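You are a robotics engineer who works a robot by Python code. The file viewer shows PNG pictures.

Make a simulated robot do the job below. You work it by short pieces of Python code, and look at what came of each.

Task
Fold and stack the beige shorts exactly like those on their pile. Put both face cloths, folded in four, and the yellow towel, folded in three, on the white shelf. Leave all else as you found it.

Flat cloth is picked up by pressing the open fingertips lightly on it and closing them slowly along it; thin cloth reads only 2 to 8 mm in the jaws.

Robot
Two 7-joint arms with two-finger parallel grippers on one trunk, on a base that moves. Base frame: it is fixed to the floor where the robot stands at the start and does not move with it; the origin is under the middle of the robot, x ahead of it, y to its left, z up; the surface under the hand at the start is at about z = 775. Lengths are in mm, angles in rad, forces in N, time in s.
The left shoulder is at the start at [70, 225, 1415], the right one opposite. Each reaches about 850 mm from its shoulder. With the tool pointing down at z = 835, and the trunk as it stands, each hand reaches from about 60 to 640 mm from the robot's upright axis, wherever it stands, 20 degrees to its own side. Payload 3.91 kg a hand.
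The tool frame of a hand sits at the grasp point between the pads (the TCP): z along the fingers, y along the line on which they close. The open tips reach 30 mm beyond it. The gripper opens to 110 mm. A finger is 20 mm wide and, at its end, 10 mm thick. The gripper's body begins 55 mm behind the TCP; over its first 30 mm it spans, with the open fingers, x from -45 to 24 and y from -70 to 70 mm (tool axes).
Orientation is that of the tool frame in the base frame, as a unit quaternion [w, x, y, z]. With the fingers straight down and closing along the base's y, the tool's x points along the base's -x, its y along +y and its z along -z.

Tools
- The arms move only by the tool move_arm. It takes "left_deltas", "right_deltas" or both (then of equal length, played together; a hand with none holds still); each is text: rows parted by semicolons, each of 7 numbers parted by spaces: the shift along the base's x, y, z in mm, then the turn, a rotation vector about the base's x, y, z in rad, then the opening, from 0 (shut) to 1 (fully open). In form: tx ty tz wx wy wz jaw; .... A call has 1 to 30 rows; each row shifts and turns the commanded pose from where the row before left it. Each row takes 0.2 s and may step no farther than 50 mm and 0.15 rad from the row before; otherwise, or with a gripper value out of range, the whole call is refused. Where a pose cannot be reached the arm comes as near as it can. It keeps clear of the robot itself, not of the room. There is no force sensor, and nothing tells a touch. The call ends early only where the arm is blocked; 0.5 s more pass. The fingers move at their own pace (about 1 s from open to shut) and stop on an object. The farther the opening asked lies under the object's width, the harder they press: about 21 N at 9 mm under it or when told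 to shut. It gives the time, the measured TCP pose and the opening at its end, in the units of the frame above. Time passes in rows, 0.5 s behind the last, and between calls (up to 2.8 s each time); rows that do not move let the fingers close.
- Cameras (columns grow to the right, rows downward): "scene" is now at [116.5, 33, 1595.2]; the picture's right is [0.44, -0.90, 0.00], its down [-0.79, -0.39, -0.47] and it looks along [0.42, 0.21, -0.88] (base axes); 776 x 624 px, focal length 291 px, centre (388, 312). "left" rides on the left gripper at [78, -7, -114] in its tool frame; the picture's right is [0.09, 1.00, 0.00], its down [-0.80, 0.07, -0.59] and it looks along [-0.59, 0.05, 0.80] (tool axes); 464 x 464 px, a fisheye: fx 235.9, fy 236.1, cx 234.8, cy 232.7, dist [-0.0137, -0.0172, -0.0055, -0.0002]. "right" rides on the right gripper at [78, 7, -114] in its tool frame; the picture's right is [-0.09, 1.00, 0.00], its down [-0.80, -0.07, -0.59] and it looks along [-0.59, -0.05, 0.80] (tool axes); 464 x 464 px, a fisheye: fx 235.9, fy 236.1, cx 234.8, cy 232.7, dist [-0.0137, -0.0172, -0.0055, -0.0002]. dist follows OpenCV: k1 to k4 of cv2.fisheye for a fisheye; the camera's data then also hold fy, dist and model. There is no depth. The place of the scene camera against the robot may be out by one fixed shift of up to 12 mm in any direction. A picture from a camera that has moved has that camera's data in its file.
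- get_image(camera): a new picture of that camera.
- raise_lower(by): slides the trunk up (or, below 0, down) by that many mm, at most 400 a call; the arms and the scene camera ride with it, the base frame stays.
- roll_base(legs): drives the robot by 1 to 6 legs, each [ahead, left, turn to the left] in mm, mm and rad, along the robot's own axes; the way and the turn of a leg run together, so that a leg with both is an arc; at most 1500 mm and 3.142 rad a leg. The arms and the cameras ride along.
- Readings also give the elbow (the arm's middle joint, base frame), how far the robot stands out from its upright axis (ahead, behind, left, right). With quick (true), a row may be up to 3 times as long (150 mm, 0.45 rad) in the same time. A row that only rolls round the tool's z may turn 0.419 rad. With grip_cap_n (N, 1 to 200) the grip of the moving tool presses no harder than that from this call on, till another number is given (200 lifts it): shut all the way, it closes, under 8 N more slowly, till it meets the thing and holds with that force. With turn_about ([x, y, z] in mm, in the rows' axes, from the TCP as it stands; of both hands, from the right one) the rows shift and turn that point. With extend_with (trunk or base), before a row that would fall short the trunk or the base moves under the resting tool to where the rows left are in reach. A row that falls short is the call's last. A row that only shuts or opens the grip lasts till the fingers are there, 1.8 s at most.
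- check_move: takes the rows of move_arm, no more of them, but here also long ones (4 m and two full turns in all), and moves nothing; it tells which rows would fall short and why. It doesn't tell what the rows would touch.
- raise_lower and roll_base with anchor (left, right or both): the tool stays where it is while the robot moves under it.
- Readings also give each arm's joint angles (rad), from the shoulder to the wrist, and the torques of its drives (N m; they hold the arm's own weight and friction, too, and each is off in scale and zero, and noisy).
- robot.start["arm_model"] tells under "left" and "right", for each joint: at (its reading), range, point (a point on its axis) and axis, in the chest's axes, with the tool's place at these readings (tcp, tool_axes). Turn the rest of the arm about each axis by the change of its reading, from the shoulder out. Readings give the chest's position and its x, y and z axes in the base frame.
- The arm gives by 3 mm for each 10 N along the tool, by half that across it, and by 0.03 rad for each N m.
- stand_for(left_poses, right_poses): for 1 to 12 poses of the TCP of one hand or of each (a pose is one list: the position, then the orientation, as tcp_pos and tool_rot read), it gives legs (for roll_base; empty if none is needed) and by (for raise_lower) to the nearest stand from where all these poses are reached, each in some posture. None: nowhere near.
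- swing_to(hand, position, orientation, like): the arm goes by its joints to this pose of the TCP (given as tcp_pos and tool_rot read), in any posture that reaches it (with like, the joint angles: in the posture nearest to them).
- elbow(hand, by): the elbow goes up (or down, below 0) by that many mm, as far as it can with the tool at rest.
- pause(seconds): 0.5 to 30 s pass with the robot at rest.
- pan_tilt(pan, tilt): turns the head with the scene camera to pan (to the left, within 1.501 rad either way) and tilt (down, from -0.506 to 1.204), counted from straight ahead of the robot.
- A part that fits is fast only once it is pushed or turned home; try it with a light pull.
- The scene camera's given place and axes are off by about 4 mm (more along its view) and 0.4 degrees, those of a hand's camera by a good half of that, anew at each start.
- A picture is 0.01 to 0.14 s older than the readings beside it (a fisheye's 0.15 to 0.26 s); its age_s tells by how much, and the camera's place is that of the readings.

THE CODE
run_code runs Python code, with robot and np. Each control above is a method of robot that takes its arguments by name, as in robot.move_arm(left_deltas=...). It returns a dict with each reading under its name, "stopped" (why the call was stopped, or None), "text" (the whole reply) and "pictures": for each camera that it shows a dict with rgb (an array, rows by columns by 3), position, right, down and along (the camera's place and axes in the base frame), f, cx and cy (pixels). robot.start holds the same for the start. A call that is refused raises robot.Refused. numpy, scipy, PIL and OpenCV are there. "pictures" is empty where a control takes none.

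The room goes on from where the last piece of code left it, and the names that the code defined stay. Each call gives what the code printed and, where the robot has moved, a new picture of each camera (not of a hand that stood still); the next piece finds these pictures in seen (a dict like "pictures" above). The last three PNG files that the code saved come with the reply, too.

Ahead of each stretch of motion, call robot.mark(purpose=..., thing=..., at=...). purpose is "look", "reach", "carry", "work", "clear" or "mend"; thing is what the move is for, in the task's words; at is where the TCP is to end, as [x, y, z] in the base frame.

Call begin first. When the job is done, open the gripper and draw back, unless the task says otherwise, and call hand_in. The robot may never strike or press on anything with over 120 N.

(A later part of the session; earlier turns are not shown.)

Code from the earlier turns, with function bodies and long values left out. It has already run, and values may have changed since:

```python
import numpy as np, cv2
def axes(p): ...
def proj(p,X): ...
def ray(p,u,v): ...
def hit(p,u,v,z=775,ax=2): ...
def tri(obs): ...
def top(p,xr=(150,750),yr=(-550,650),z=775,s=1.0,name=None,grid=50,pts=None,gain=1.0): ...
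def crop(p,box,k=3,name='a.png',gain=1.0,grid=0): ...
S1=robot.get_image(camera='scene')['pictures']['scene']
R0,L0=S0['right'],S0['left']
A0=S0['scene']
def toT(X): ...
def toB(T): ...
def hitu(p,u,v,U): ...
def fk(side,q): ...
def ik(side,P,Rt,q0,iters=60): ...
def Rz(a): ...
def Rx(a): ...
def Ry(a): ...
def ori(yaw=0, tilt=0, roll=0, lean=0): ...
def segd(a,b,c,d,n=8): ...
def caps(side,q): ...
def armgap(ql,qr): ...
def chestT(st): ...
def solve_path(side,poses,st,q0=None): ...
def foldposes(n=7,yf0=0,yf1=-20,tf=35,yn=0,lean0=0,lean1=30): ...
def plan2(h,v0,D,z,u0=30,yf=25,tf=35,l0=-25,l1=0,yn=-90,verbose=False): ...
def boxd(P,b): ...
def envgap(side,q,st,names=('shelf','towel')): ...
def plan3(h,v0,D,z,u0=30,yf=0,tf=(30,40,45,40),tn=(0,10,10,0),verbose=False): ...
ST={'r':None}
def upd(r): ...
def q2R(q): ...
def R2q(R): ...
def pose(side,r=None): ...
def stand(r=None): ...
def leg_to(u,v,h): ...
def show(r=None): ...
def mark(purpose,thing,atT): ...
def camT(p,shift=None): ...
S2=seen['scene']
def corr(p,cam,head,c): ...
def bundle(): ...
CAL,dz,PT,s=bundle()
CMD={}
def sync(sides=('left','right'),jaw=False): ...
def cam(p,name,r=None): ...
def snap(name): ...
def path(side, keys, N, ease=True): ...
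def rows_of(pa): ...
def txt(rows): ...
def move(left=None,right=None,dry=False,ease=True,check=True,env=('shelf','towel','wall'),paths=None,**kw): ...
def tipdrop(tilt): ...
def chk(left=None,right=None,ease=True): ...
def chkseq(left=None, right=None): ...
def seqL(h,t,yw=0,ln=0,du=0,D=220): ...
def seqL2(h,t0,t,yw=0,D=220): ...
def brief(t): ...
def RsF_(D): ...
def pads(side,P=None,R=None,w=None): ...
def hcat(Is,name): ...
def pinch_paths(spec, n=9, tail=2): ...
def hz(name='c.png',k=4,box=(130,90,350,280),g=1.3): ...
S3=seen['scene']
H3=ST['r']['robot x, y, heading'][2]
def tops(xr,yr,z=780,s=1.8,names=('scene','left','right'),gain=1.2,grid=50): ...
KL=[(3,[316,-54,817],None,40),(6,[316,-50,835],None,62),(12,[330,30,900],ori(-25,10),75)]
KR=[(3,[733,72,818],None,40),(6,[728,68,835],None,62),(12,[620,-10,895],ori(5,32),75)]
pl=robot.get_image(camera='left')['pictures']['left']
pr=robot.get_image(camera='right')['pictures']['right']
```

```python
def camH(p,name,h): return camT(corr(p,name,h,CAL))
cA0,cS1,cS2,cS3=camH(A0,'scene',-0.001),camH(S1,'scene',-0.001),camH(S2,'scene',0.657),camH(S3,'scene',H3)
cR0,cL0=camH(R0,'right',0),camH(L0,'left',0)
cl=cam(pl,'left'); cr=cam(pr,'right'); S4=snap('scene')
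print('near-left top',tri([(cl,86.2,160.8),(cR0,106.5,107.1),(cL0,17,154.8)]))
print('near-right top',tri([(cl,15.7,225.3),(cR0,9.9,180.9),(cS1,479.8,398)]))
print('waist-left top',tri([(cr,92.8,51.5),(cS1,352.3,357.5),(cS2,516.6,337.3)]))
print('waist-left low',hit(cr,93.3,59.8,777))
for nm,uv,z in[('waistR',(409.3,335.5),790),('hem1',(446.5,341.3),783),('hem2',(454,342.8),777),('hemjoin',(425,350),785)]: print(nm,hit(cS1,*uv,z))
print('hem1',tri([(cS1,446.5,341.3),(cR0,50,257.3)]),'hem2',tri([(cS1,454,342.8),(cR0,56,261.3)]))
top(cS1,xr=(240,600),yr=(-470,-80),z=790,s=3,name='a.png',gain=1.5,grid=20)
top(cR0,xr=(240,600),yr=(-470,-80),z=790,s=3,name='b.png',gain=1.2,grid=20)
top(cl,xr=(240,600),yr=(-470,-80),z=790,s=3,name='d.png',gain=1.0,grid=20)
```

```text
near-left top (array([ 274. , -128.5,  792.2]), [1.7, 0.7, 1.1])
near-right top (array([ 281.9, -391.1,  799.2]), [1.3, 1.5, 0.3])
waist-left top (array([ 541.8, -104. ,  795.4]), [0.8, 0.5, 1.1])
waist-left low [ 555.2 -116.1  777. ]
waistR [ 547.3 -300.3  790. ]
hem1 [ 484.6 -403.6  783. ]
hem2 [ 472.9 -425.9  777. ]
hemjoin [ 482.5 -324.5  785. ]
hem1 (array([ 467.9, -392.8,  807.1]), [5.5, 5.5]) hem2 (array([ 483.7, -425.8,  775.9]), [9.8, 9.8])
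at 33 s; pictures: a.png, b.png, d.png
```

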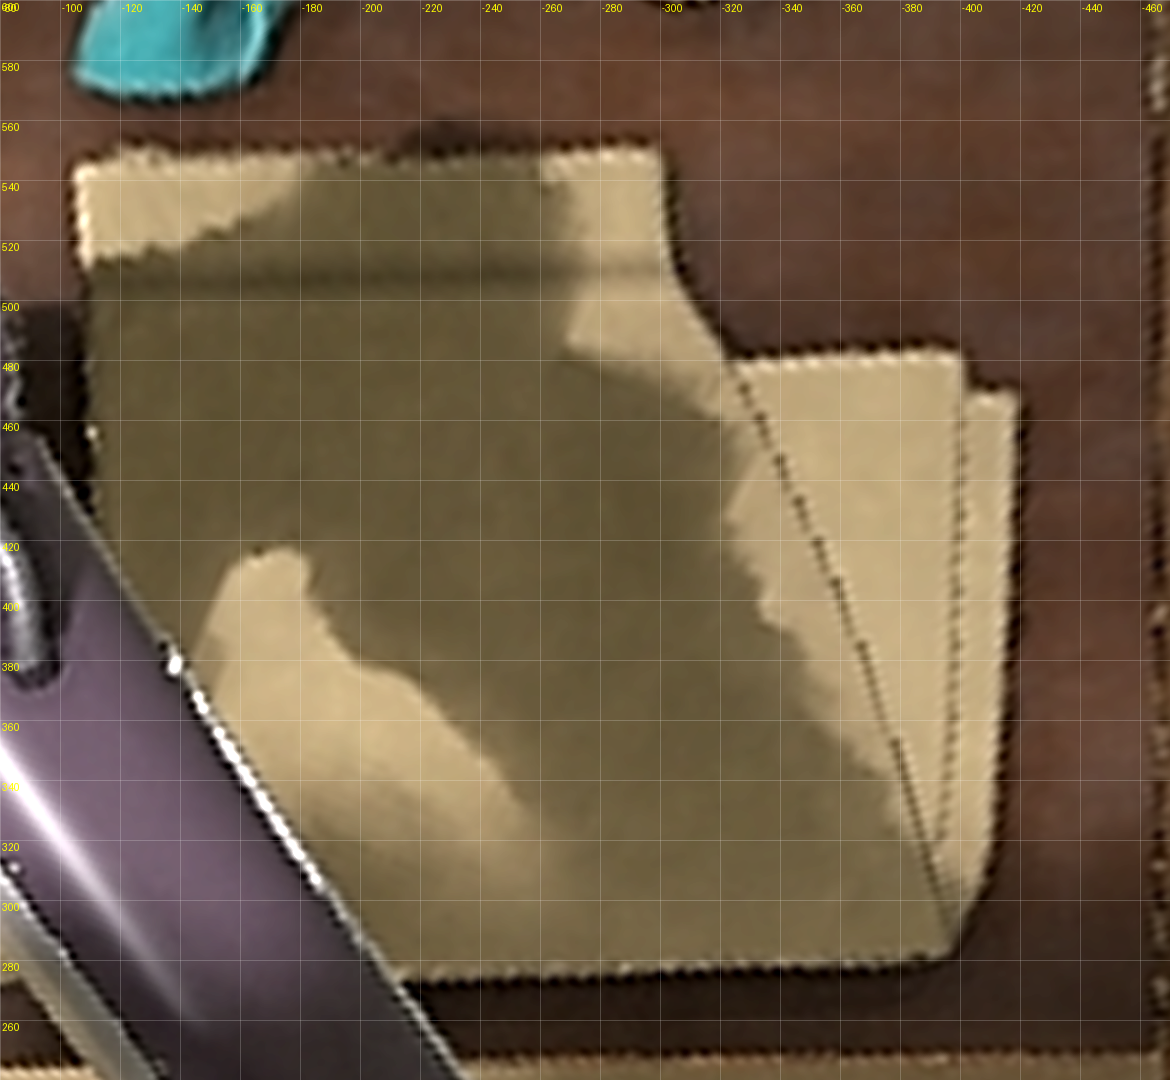

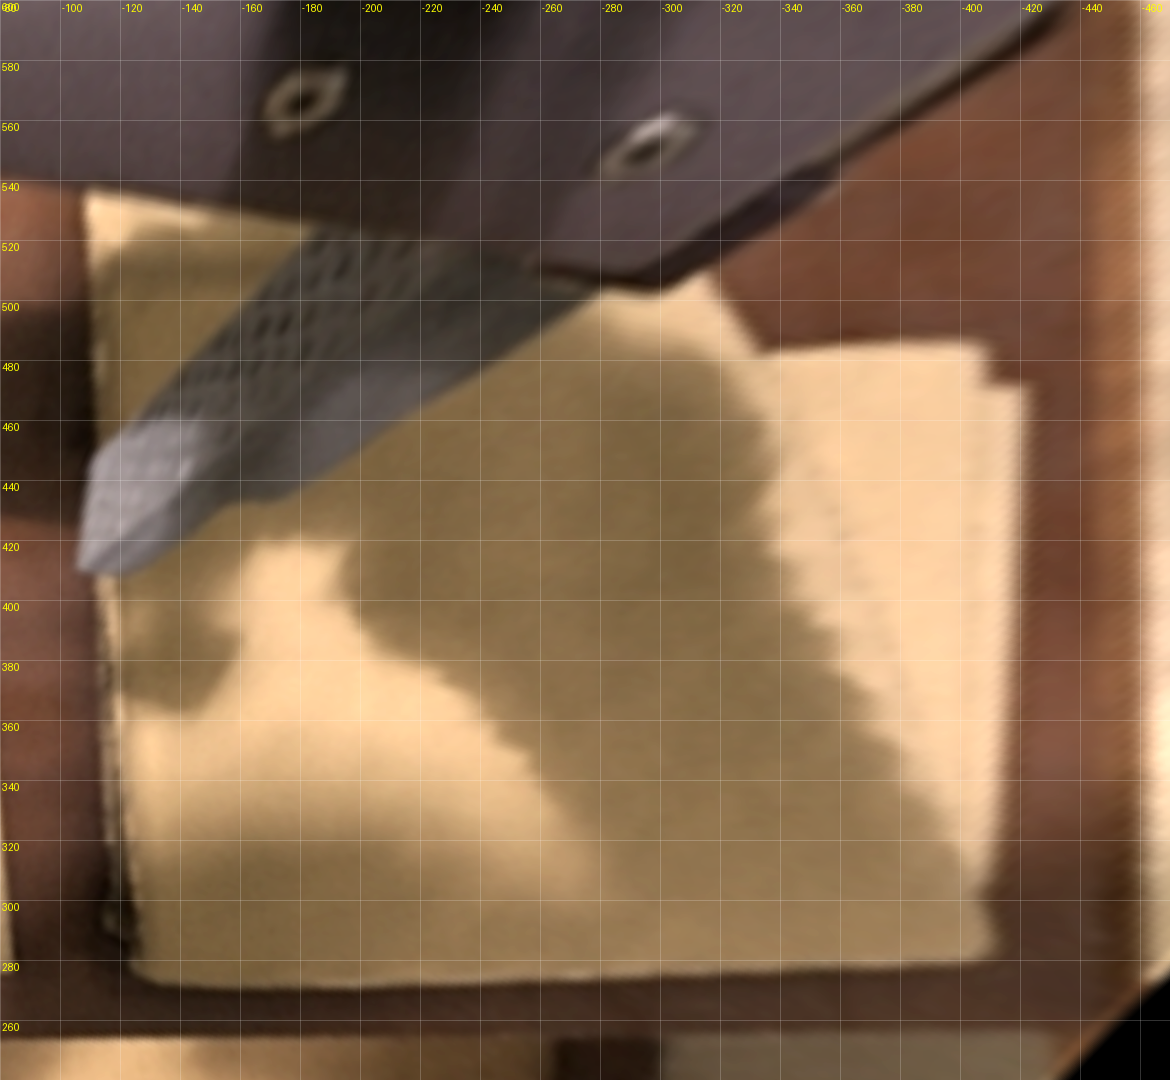

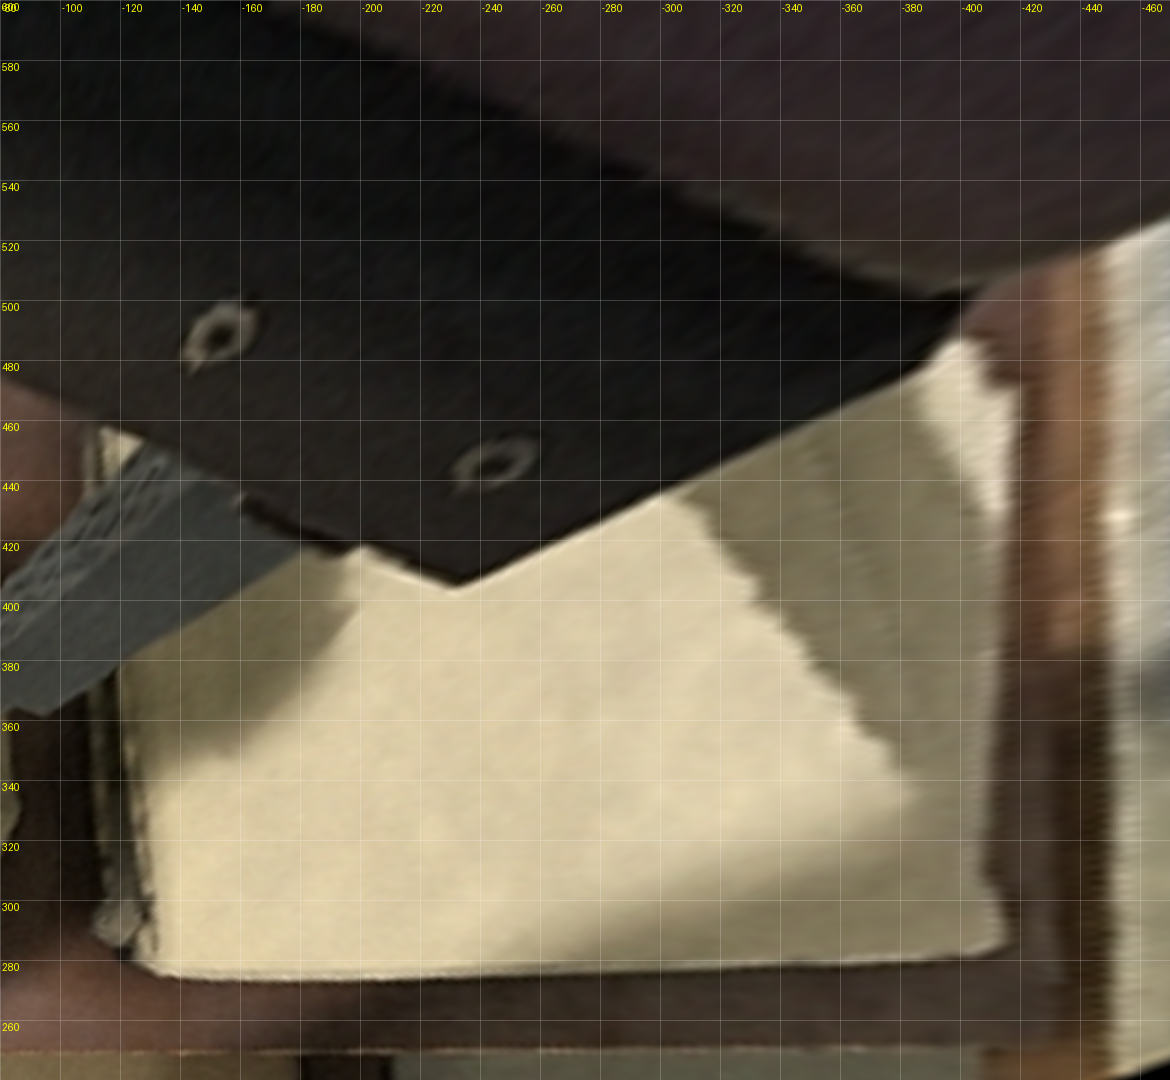

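```python
for yw,tl in [(-35,5),(-40,0),(-25,5),(-45,8)]:
    KL=[(5,[358,-12,835],ori(yw,tl),0),(7,[345,-30,814.5],None,0),(14,[280,-95,814.5],None,0),(18,[290,-90,870],None,0)]
    print(yw,tl,brief(chk(KL,None)))
```

```text
-35 5 l[5,6,17,18] the robot's body 7.0,0.0
-40 0 l[3,4,5,18] the robot's body 8.0,0.035
-25 5 l[5,6,15,16,17,18] the robot's body 3.0,0.0
-45 8 ok
at 33 s; pictures: scene
```

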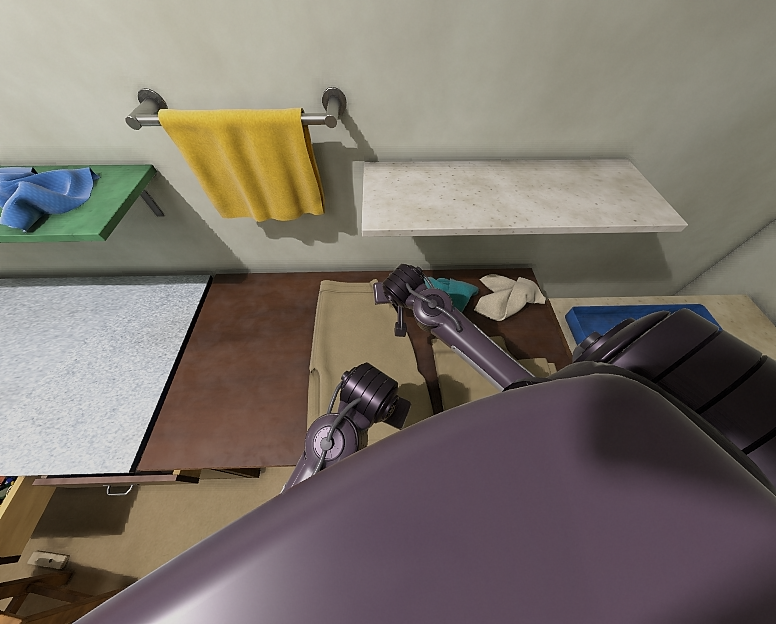

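```python
KL=[(5,[355,-12,835],ori(-45,8),0),(7,[342,-28,815],None,0),(14,[278,-92,815],None,0),(18,[290,-85,865],None,0)]
mark('mend','beige shorts',[278,-92,815])
r=move(KL,None)
pl=robot.get_image(camera='left')['pictures']['left']
crop(pl,(100,40,360,260),5,'a.png',gain=1.2)
top(cam(pl,'left'),xr=(230,430),yr=(-180,60),z=781,s=4,name='b.png',grid=20)
```

```text
left at [290.  -84.6 865.2] err [-0.   0.4  0.2] rot err 0.005 w 0.0 elbow [  26.1  197.3 1014. ] tq [3.11, -10.53, -0.18, 8.01, 0.12, 0.08, 0.04]
at 37 s; pictures: scene, left, a.png, b.png
```

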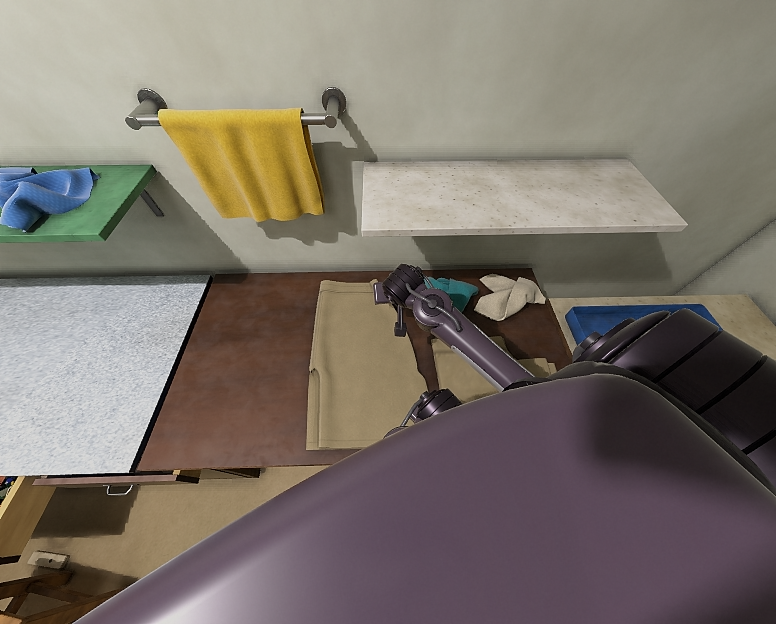

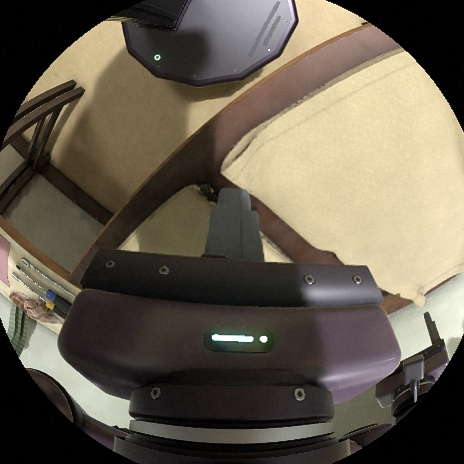

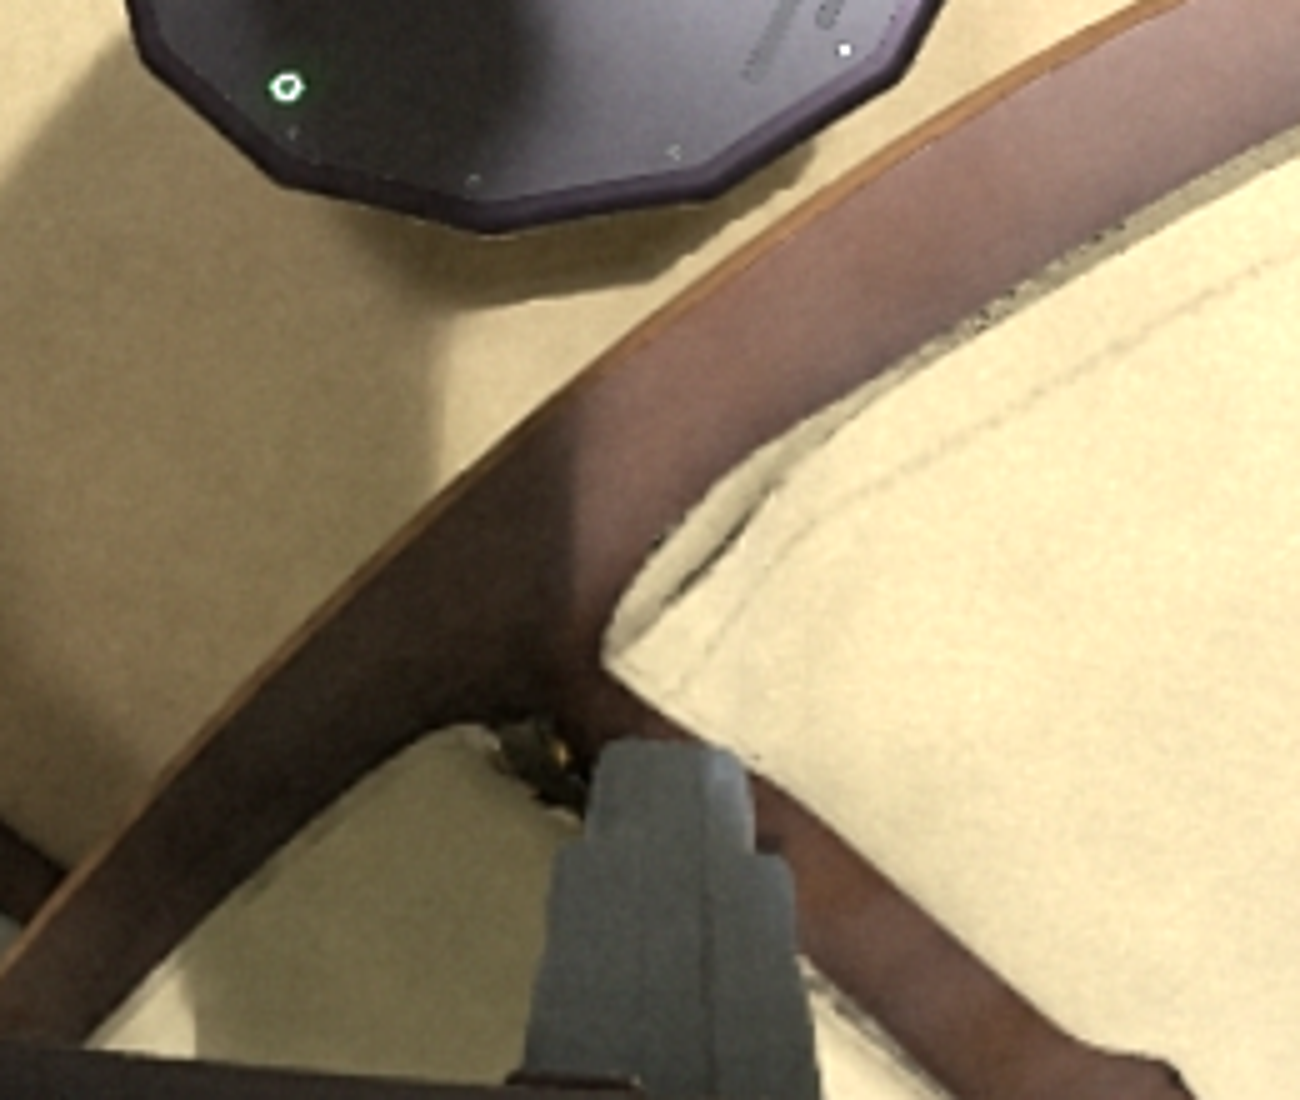

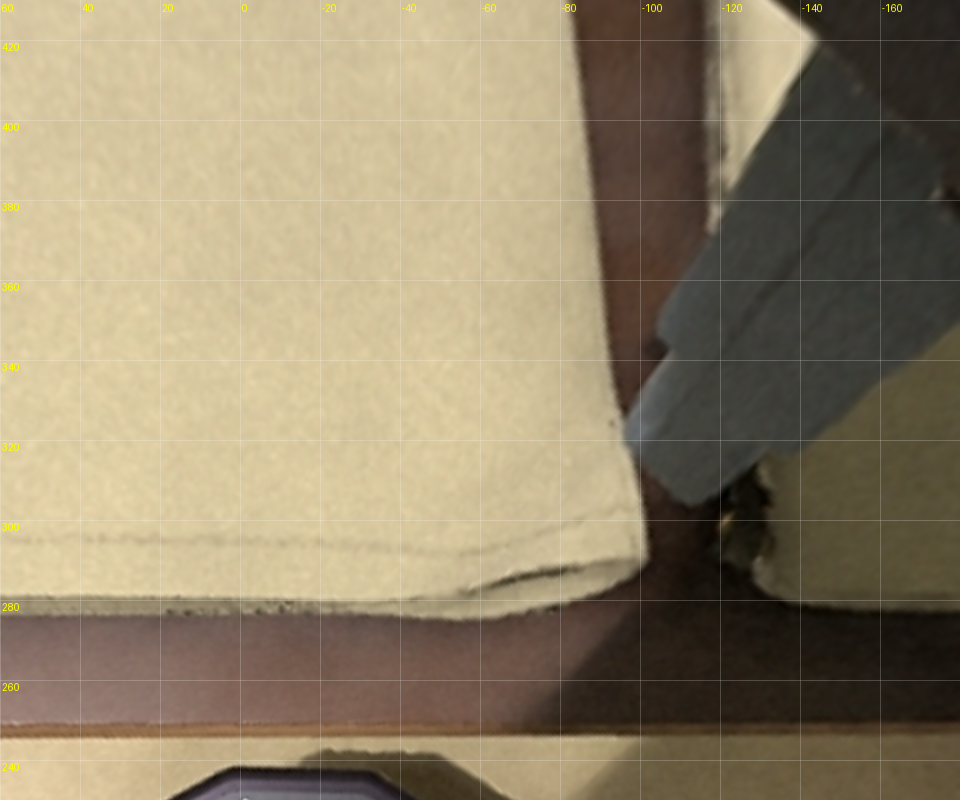

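```python
leg=leg_to(-15,-80,0); print(leg)
mark('reach','beige shorts',[485,-368,895])
r=upd(robot.roll_base(legs=[leg])); sync(); show()
mark('look','beige shorts and their pile',CMD['right'][0])
r=upd(robot.pan_tilt(pan=0.0,tilt=1.0))
tops((230,830),(-480,330),s=1.6,names=('scene','right'),z=785)
```

```text
[-75.19960734539521, -68.8333805920343, -0.49739234283247635]
t 39.7 stopped None stand [ -14.5  -81.7    0.4 1309.7]
  left [ 162.3 -277.6  865.2] z [0.04, -0.13, -0.99] y [0.96, 0.29, -0.0] w 0.0 elbow [  64.7   95.6 1014. ] tq [1.89, -9.76, 0.08, 7.99, -0.09, 0.16, -0.04]
  right [ 487.9 -367.4  894.8] z [0.49, -0.21, -0.85] y [0.39, 0.92, -0.0] w 74.5 elbow [  44.3 -411.9 1029. ] tq [6.9, 3.54, 4.99, 9.94, 0.53, 0.47, 0.11]
at 41 s; pictures: scene, right, left, a.png, b.png
```

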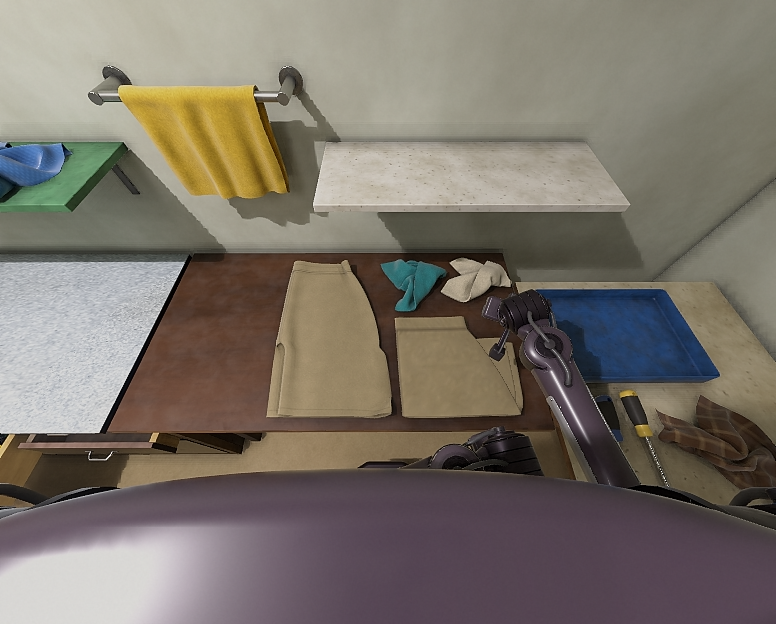

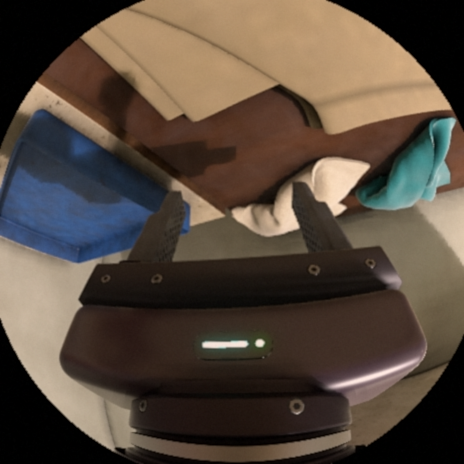

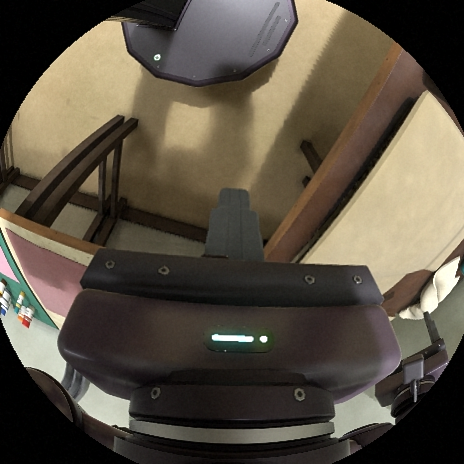

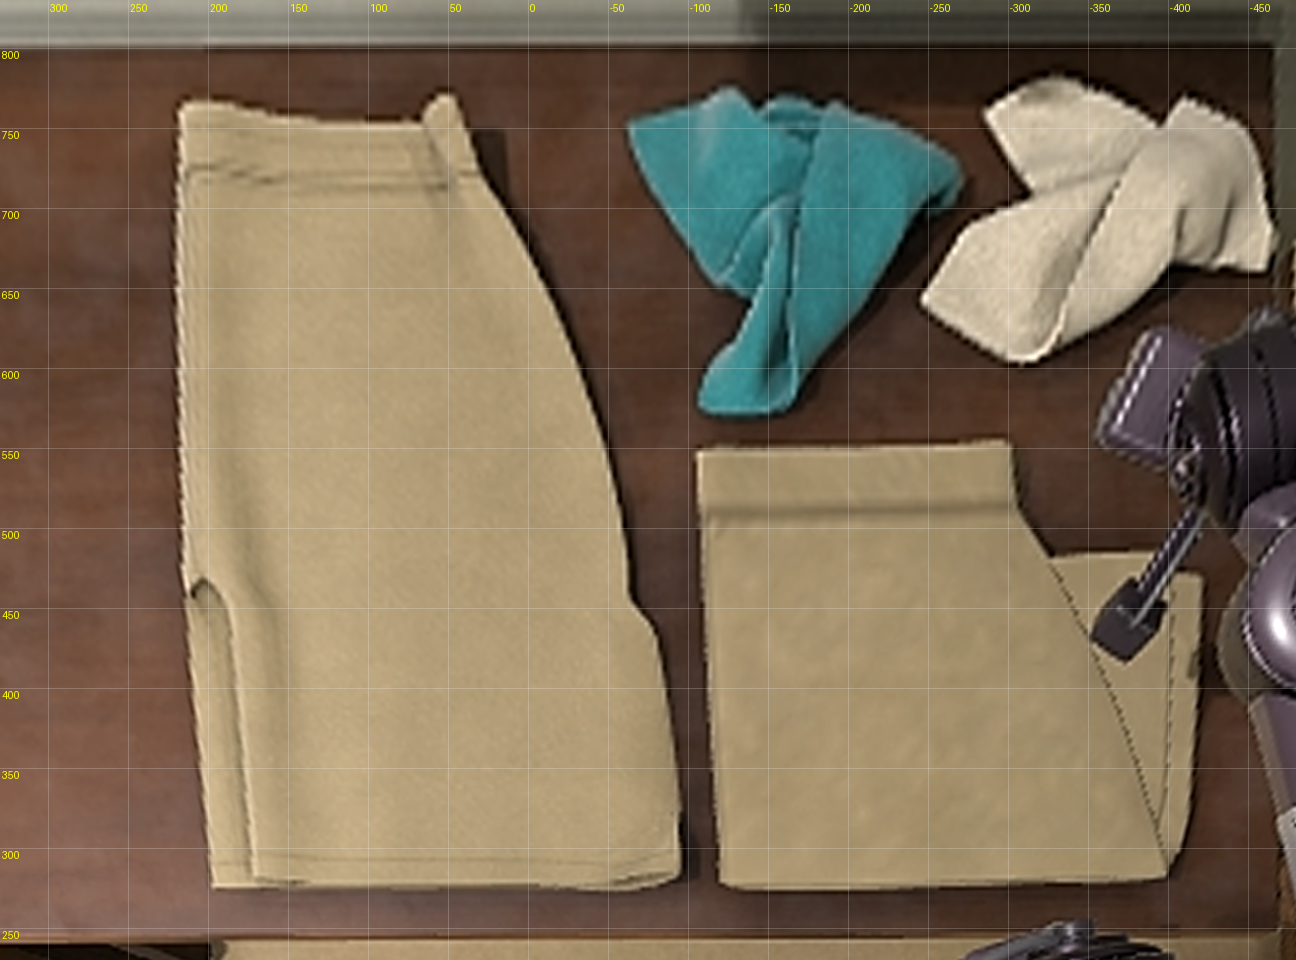

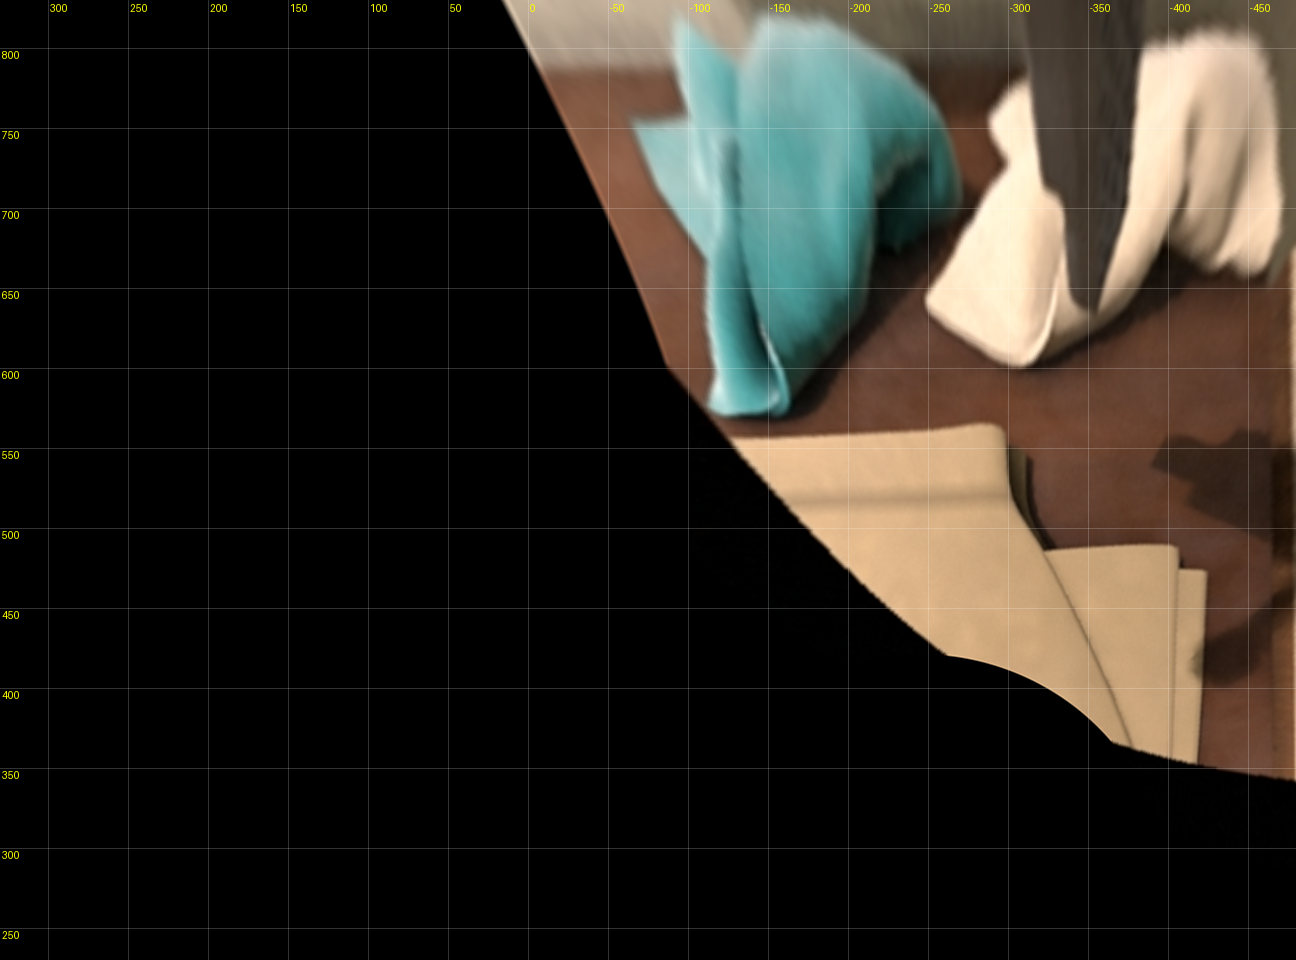

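```python
S5=seen['scene']; cS5=cam(S5,'scene'); cR5=cam(seen['right'],'right'); cL5=cam(seen['left'],'left')
crop(seen['right'],(70,0,464,170),3.6,'a.png',gain=1.3)
crop(seen['left'],(270,70,464,320),5,'b.png',gain=1.4)
crop(S5,(380,245,540,430),6.5,'d.png',gain=1.4,grid=10)
```

```text
at 41 s; pictures: a.png, b.png, d.png
```

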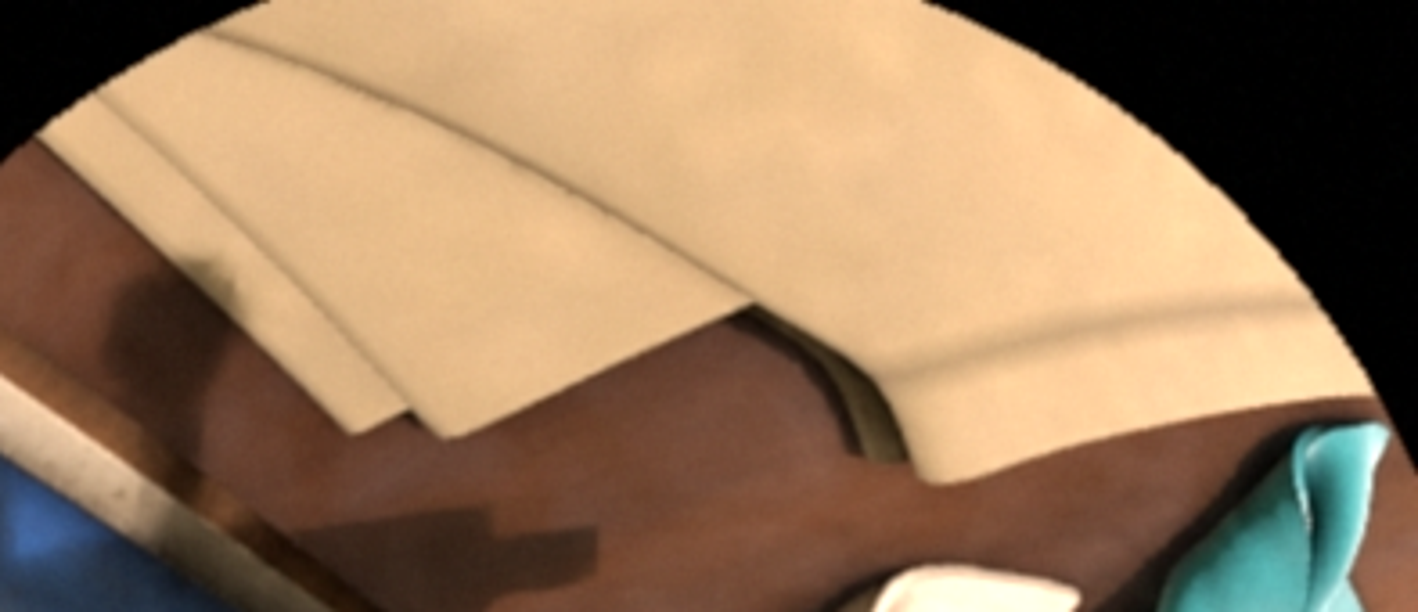

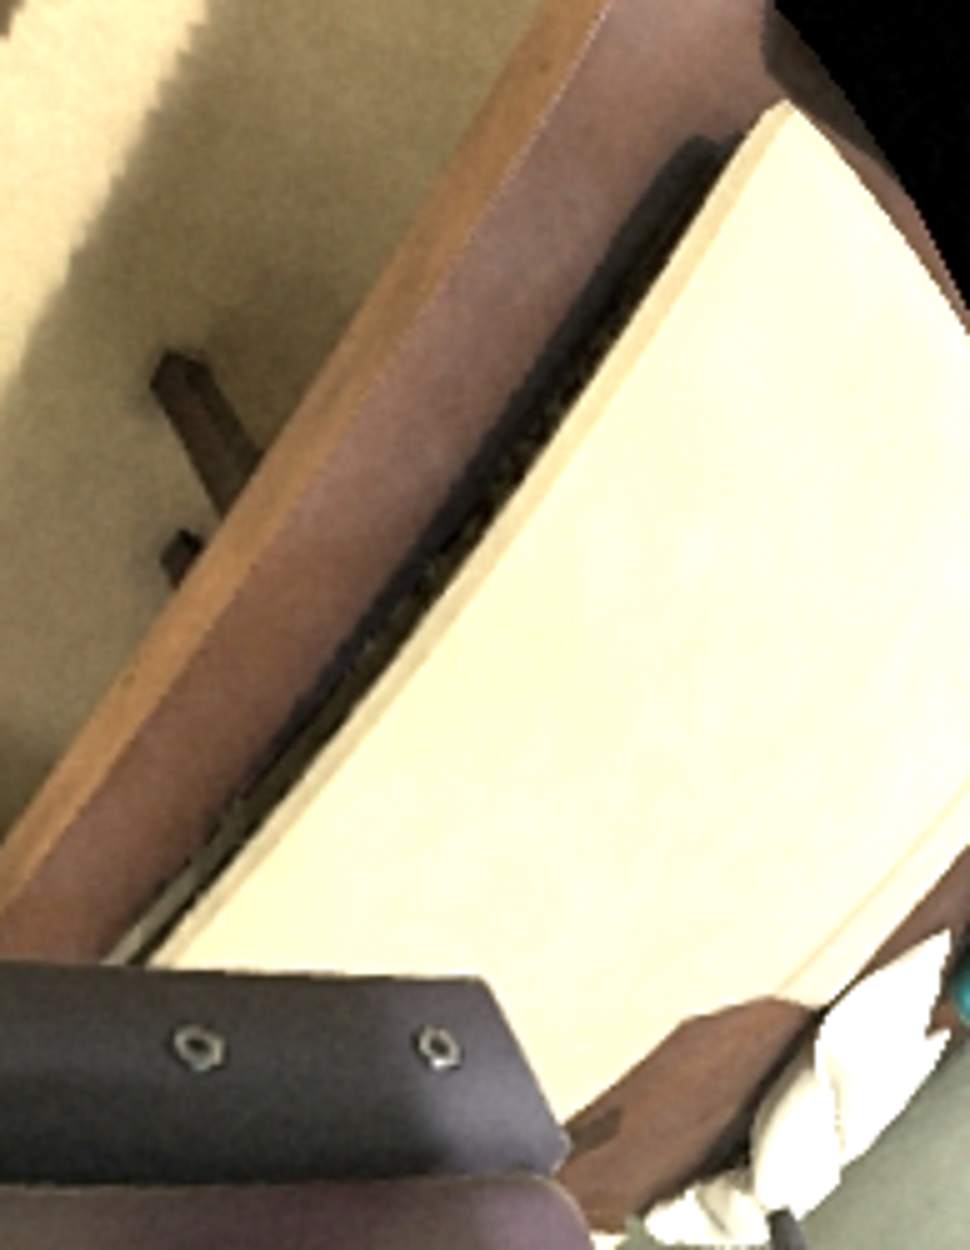

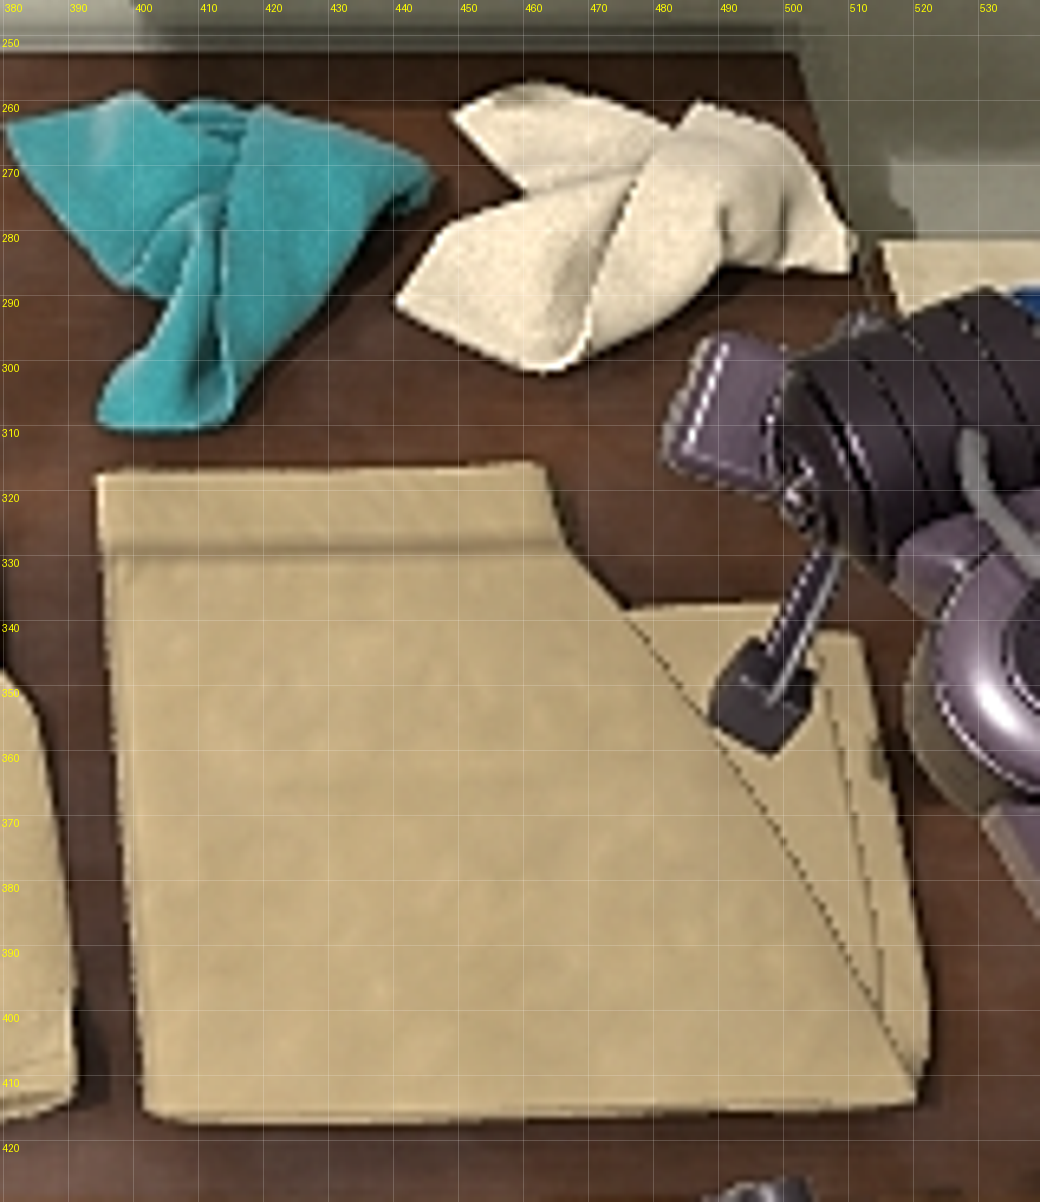

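```python
def oL(t,yw=0): return Rz(np.radians(yw))@Ry(-np.radians(t))@ori(-90,0)
def oR(t,yw=0): return Rz(np.radians(yw))@Ry(-np.radians(t))@ori(90,0)
def seq(o,v0,v1,t1=40,t2=45):
    return [([487,v0,838],o(0)),([487,v0,810],o(0)),([485,v0,950],o(20)),([480,v0,1090],o(t1)),([520,v1,1095],o(t2)),([535,v1,1060],o(t2)),([400,v1,930],o(t2)),([280,v1,835],o(t2))]
for t1,t2 in[(40,45),(30,35),(50,50)]:
    Ls=[([320,-90,880],ori(-80,4))]+seq(oL,175,-160,t1,t2); Rs=[([490,-200,890],ori(35,15))]+seq(oR,-28,-363,t1,t2)
    print(t1,t2,brief(chkseq(Ls,Rs)))
    st=stand()
    for s,q in(('left',Ls),('right',Rs)):
        Q=solve_path(s,q,st,ST['r'][s+'_joint angles']); print('  ',s,[(round(e),envgap(s,q_,st,('shelf',))[0]) for q_,e in Q])
```

```text
40 45 ok
   left [(0, 226), (0, 121), (0, 135), (0, 121), (0, 136), (0, 44), (0, 46), (0, 195), (0, 281)]
   right [(0, 95), (0, 78), (0, 96), (0, 73), (0, 85), (0, 44), (0, 46), (0, 195), (0, 343)]
30 35 ok
   left [(0, 226), (0, 121), (0, 135), (0, 121), (0, 131), (0, 47), (0, 32), (0, 179), (0, 325)]
   right [(0, 95), (0, 78), (0, 96), (0, 73), (0, 87), (0, 47), (0, 32), (0, 179), (0, 328)]
50 50 l[5] the robot's body 35.0,0.14
   left [(0, 226), (0, 121), (0, 135), (0, 121), (0, 134), (0, 42), (0, 51), (0, 202), (0, 268)]
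   right [(0, 95), (0, 78), (0, 96), (0, 73), (0, 82), (0, 43), (0, 51), (0, 202), (0, 351)]
at 41 s; pictures: scene
```

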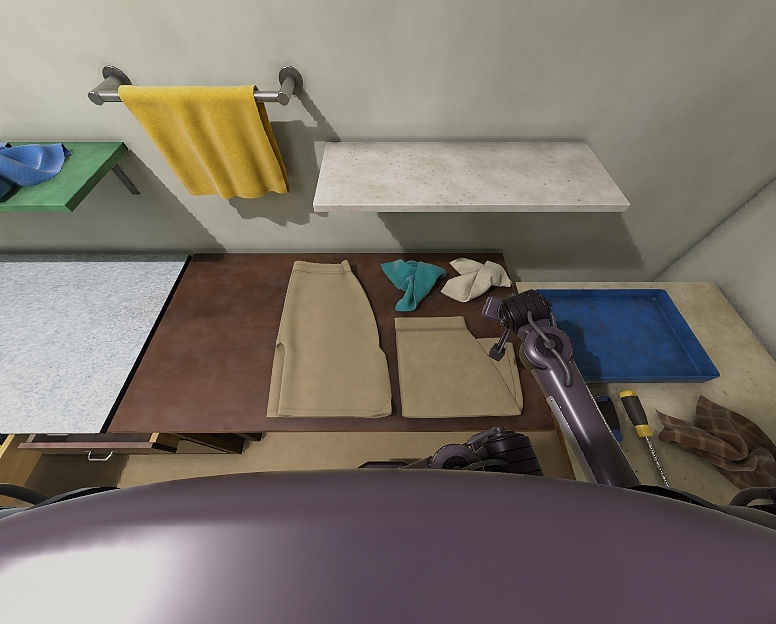

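```python
KL=[(8,[315,-90,878],ori(-80,4),30),(17,[480,165,850],oL(0),70),(22,[487,174,807.5],oL(0),70)]
KR=[(9,[488,-205,885],ori(33,15),70),(18,[487,-34,842],oR(0),70),(22,[487,-28,807.5],oR(0),70)]
move(KL,KR,dry=True)
```

```text
left max step 43.6 0.028 rows 22
right max step 24.8 0.151 rows 22
left ik err 0.4 env {'shelf': 109, 'towel': 196, 'wall': 255} q end [0.23, 0.04, 0.15, 1.32, -0.59, -1.55, -1.14]
right ik err 0.5 env {'shelf': 69, 'towel': 257, 'wall': 255} q end [0.53, -0.2, -0.51, 0.88, -0.63, -1.41, -0.4]
arm gap 39
right hand would fall short: row 13, 14, 15, 16, 17, 18, 19, 20, 21, 22 (row 13: the arm would meet the robot's body; short by 24.0 mm and 0.14 rad; another posture of the arm reaches the last pose; with extend_with the robot looks for a place from which the rows are in reach)
at 41 s; pictures: scene
```

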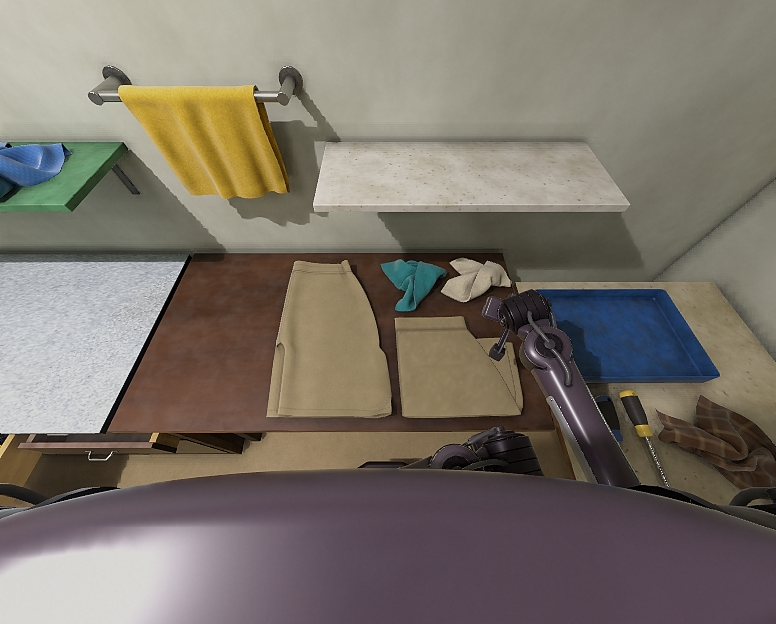

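```python
KL=[(8,[315,-90,878],ori(-80,4),30),(18,[480,165,850],oL(0),70),(24,[487,174,807.5],oL(0),70)]
for k,P,yw,tl in [(11,[488,-200,880],55,25),(11,[488,-200,870],55,20),(12,[488,-170,865],60,22),(12,[490,-200,865],60,15)]:
    KR=[(k,P,Ry(-np.radians(tl))@ori(yw,0),70),(20,[487,-34,838],oR(0),70),(24,[487,-28,807.5],oR(0),70)]
    print(k,P,yw,tl,np.linalg.norm(rows_of(path('right',KR,24))[:,3:6],axis=1).max().round(3),brief(chk(KL,KR)))
```

```text
11 [488, -200, 880] 55 25 0.164 ok
11 [488, -200, 870] 55 20 0.166 ok
12 [488, -170, 865] 60 22 0.16 ok
12 [490, -200, 865] 60 15 0.164 ok
at 41 s; pictures: scene
```

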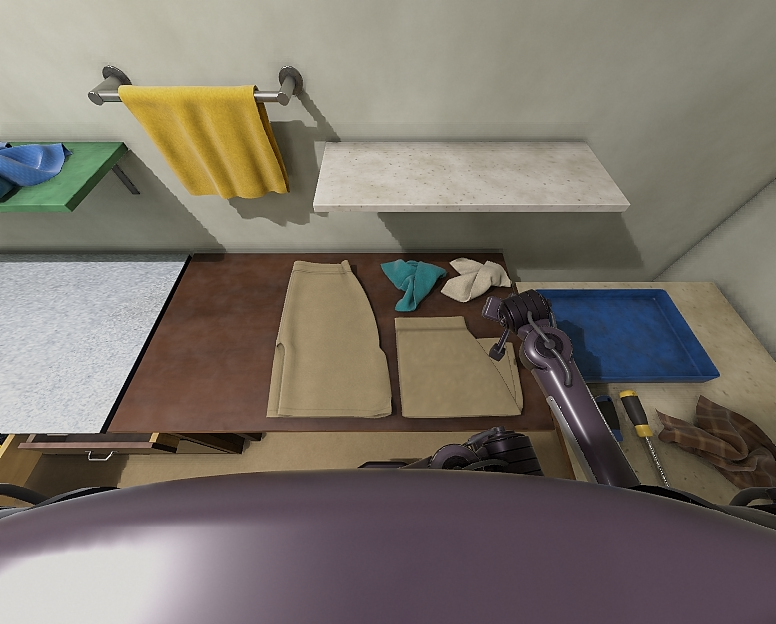

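```python
KL=[(9,[315,-90,878],ori(-80,4),30),(20,[480,165,850],oL(0),70),(26,[487,174,807.5],oL(0),70)]
KR=[(13,[488,-190,872],Ry(-np.radians(20))@ori(57,0),70),(22,[487,-34,838],oR(0),70),(26,[487,-28,807.5],oR(0),70)]
mark('reach','beige shorts',[487,-28,807.5])
r=move(KL,KR); hz(box=(60,60,410,290),k=2.6,g=1.15)
```

```text
NOT MOVED: left hand would fall short: row 5, 6, 7, 8, 9, 10, 11, 12, 13, 14, 15, 16, 17 (row 5: the arm would meet the robot's body; short by 28.0 mm and 0.017 rad; another posture of the arm reaches the last pose; with extend_with the robot looks for a place from which the rows are in reach)
Traceback (most recent call last):
  File "code45", line 5, in <module>
    r=move(KL,KR); hz(box=(60,60,410,290),k=2.6,g=1.15)
RuntimeError: check failed
at 41 s; pictures: scene
```

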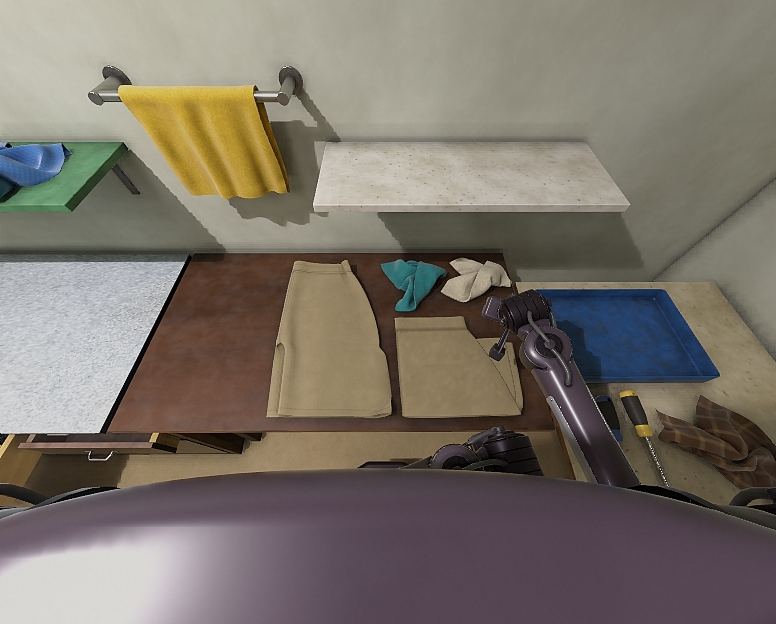

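```python
for k,P,yw,tl in [(9,[315,-110,858],-88,6),(9,[315,-110,858],-80,10),(8,[300,-120,860],-90,4),(9,[330,-130,860],-90,8),(9,[315,-90,865],-90,0)]:
    KL=[(k,P,ori(yw,tl),30),(20,[480,165,850],oL(0),70),(26,[487,174,807.5],oL(0),70)]
    print(k,P,yw,tl,brief(chk(KL,KR)))
```

```text
9 [315, -110, 858] -88 6 ok
9 [315, -110, 858] -80 10 ok
8 [300, -120, 860] -90 4 ok
9 [330, -130, 860] -90 8 ok
9 [315, -90, 865] -90 0 ok
at 41 s; pictures: scene
```

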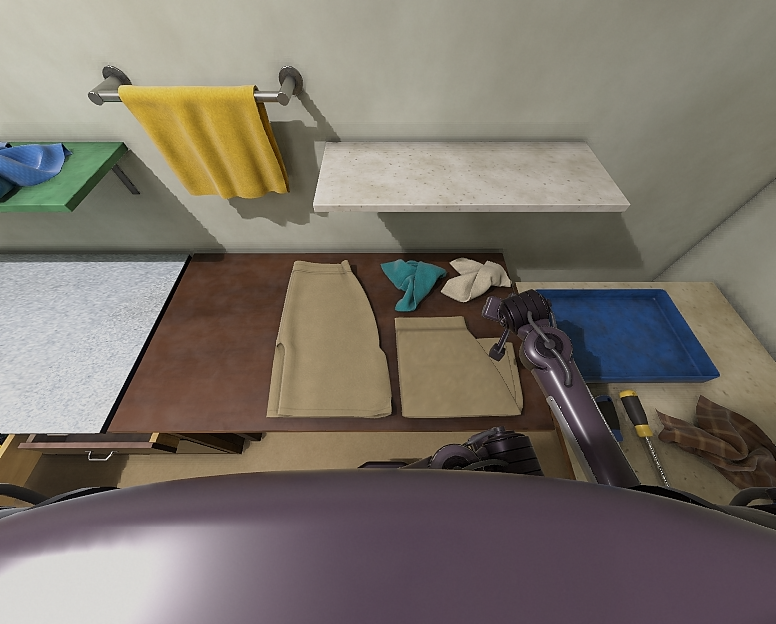

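```python
KL=[(9,[315,-105,860],ori(-88,5),30),(20,[480,165,848],oL(0),70),(26,[487,174,807.5],oL(0),70)]
mark('reach','beige shorts',[487,-28,807.5])
r=move(KL,KR); hz(box=(60,60,410,290),k=2.6,g=1.15)
```

```text
left at [486.6 175.  809.7] err [-0.4  1.   2.2] rot err 0.006 w 70.0 elbow [ 131.6  158.5 1021. ] tq [10.3, 1.74, 0.53, 5.97, 0.07, 0.03, -0.04]
  right at [487.3 -26.8 809.4] err [0.3 1.2 1.9] rot err 0.003 w 70.7 elbow [ 229.5 -239.1 1075. ] tq [11.7, -4.64, 2.41, 7.83, 0.04, 0.24, 0.05]
at 47 s; pictures: scene, right, left, c.png
```

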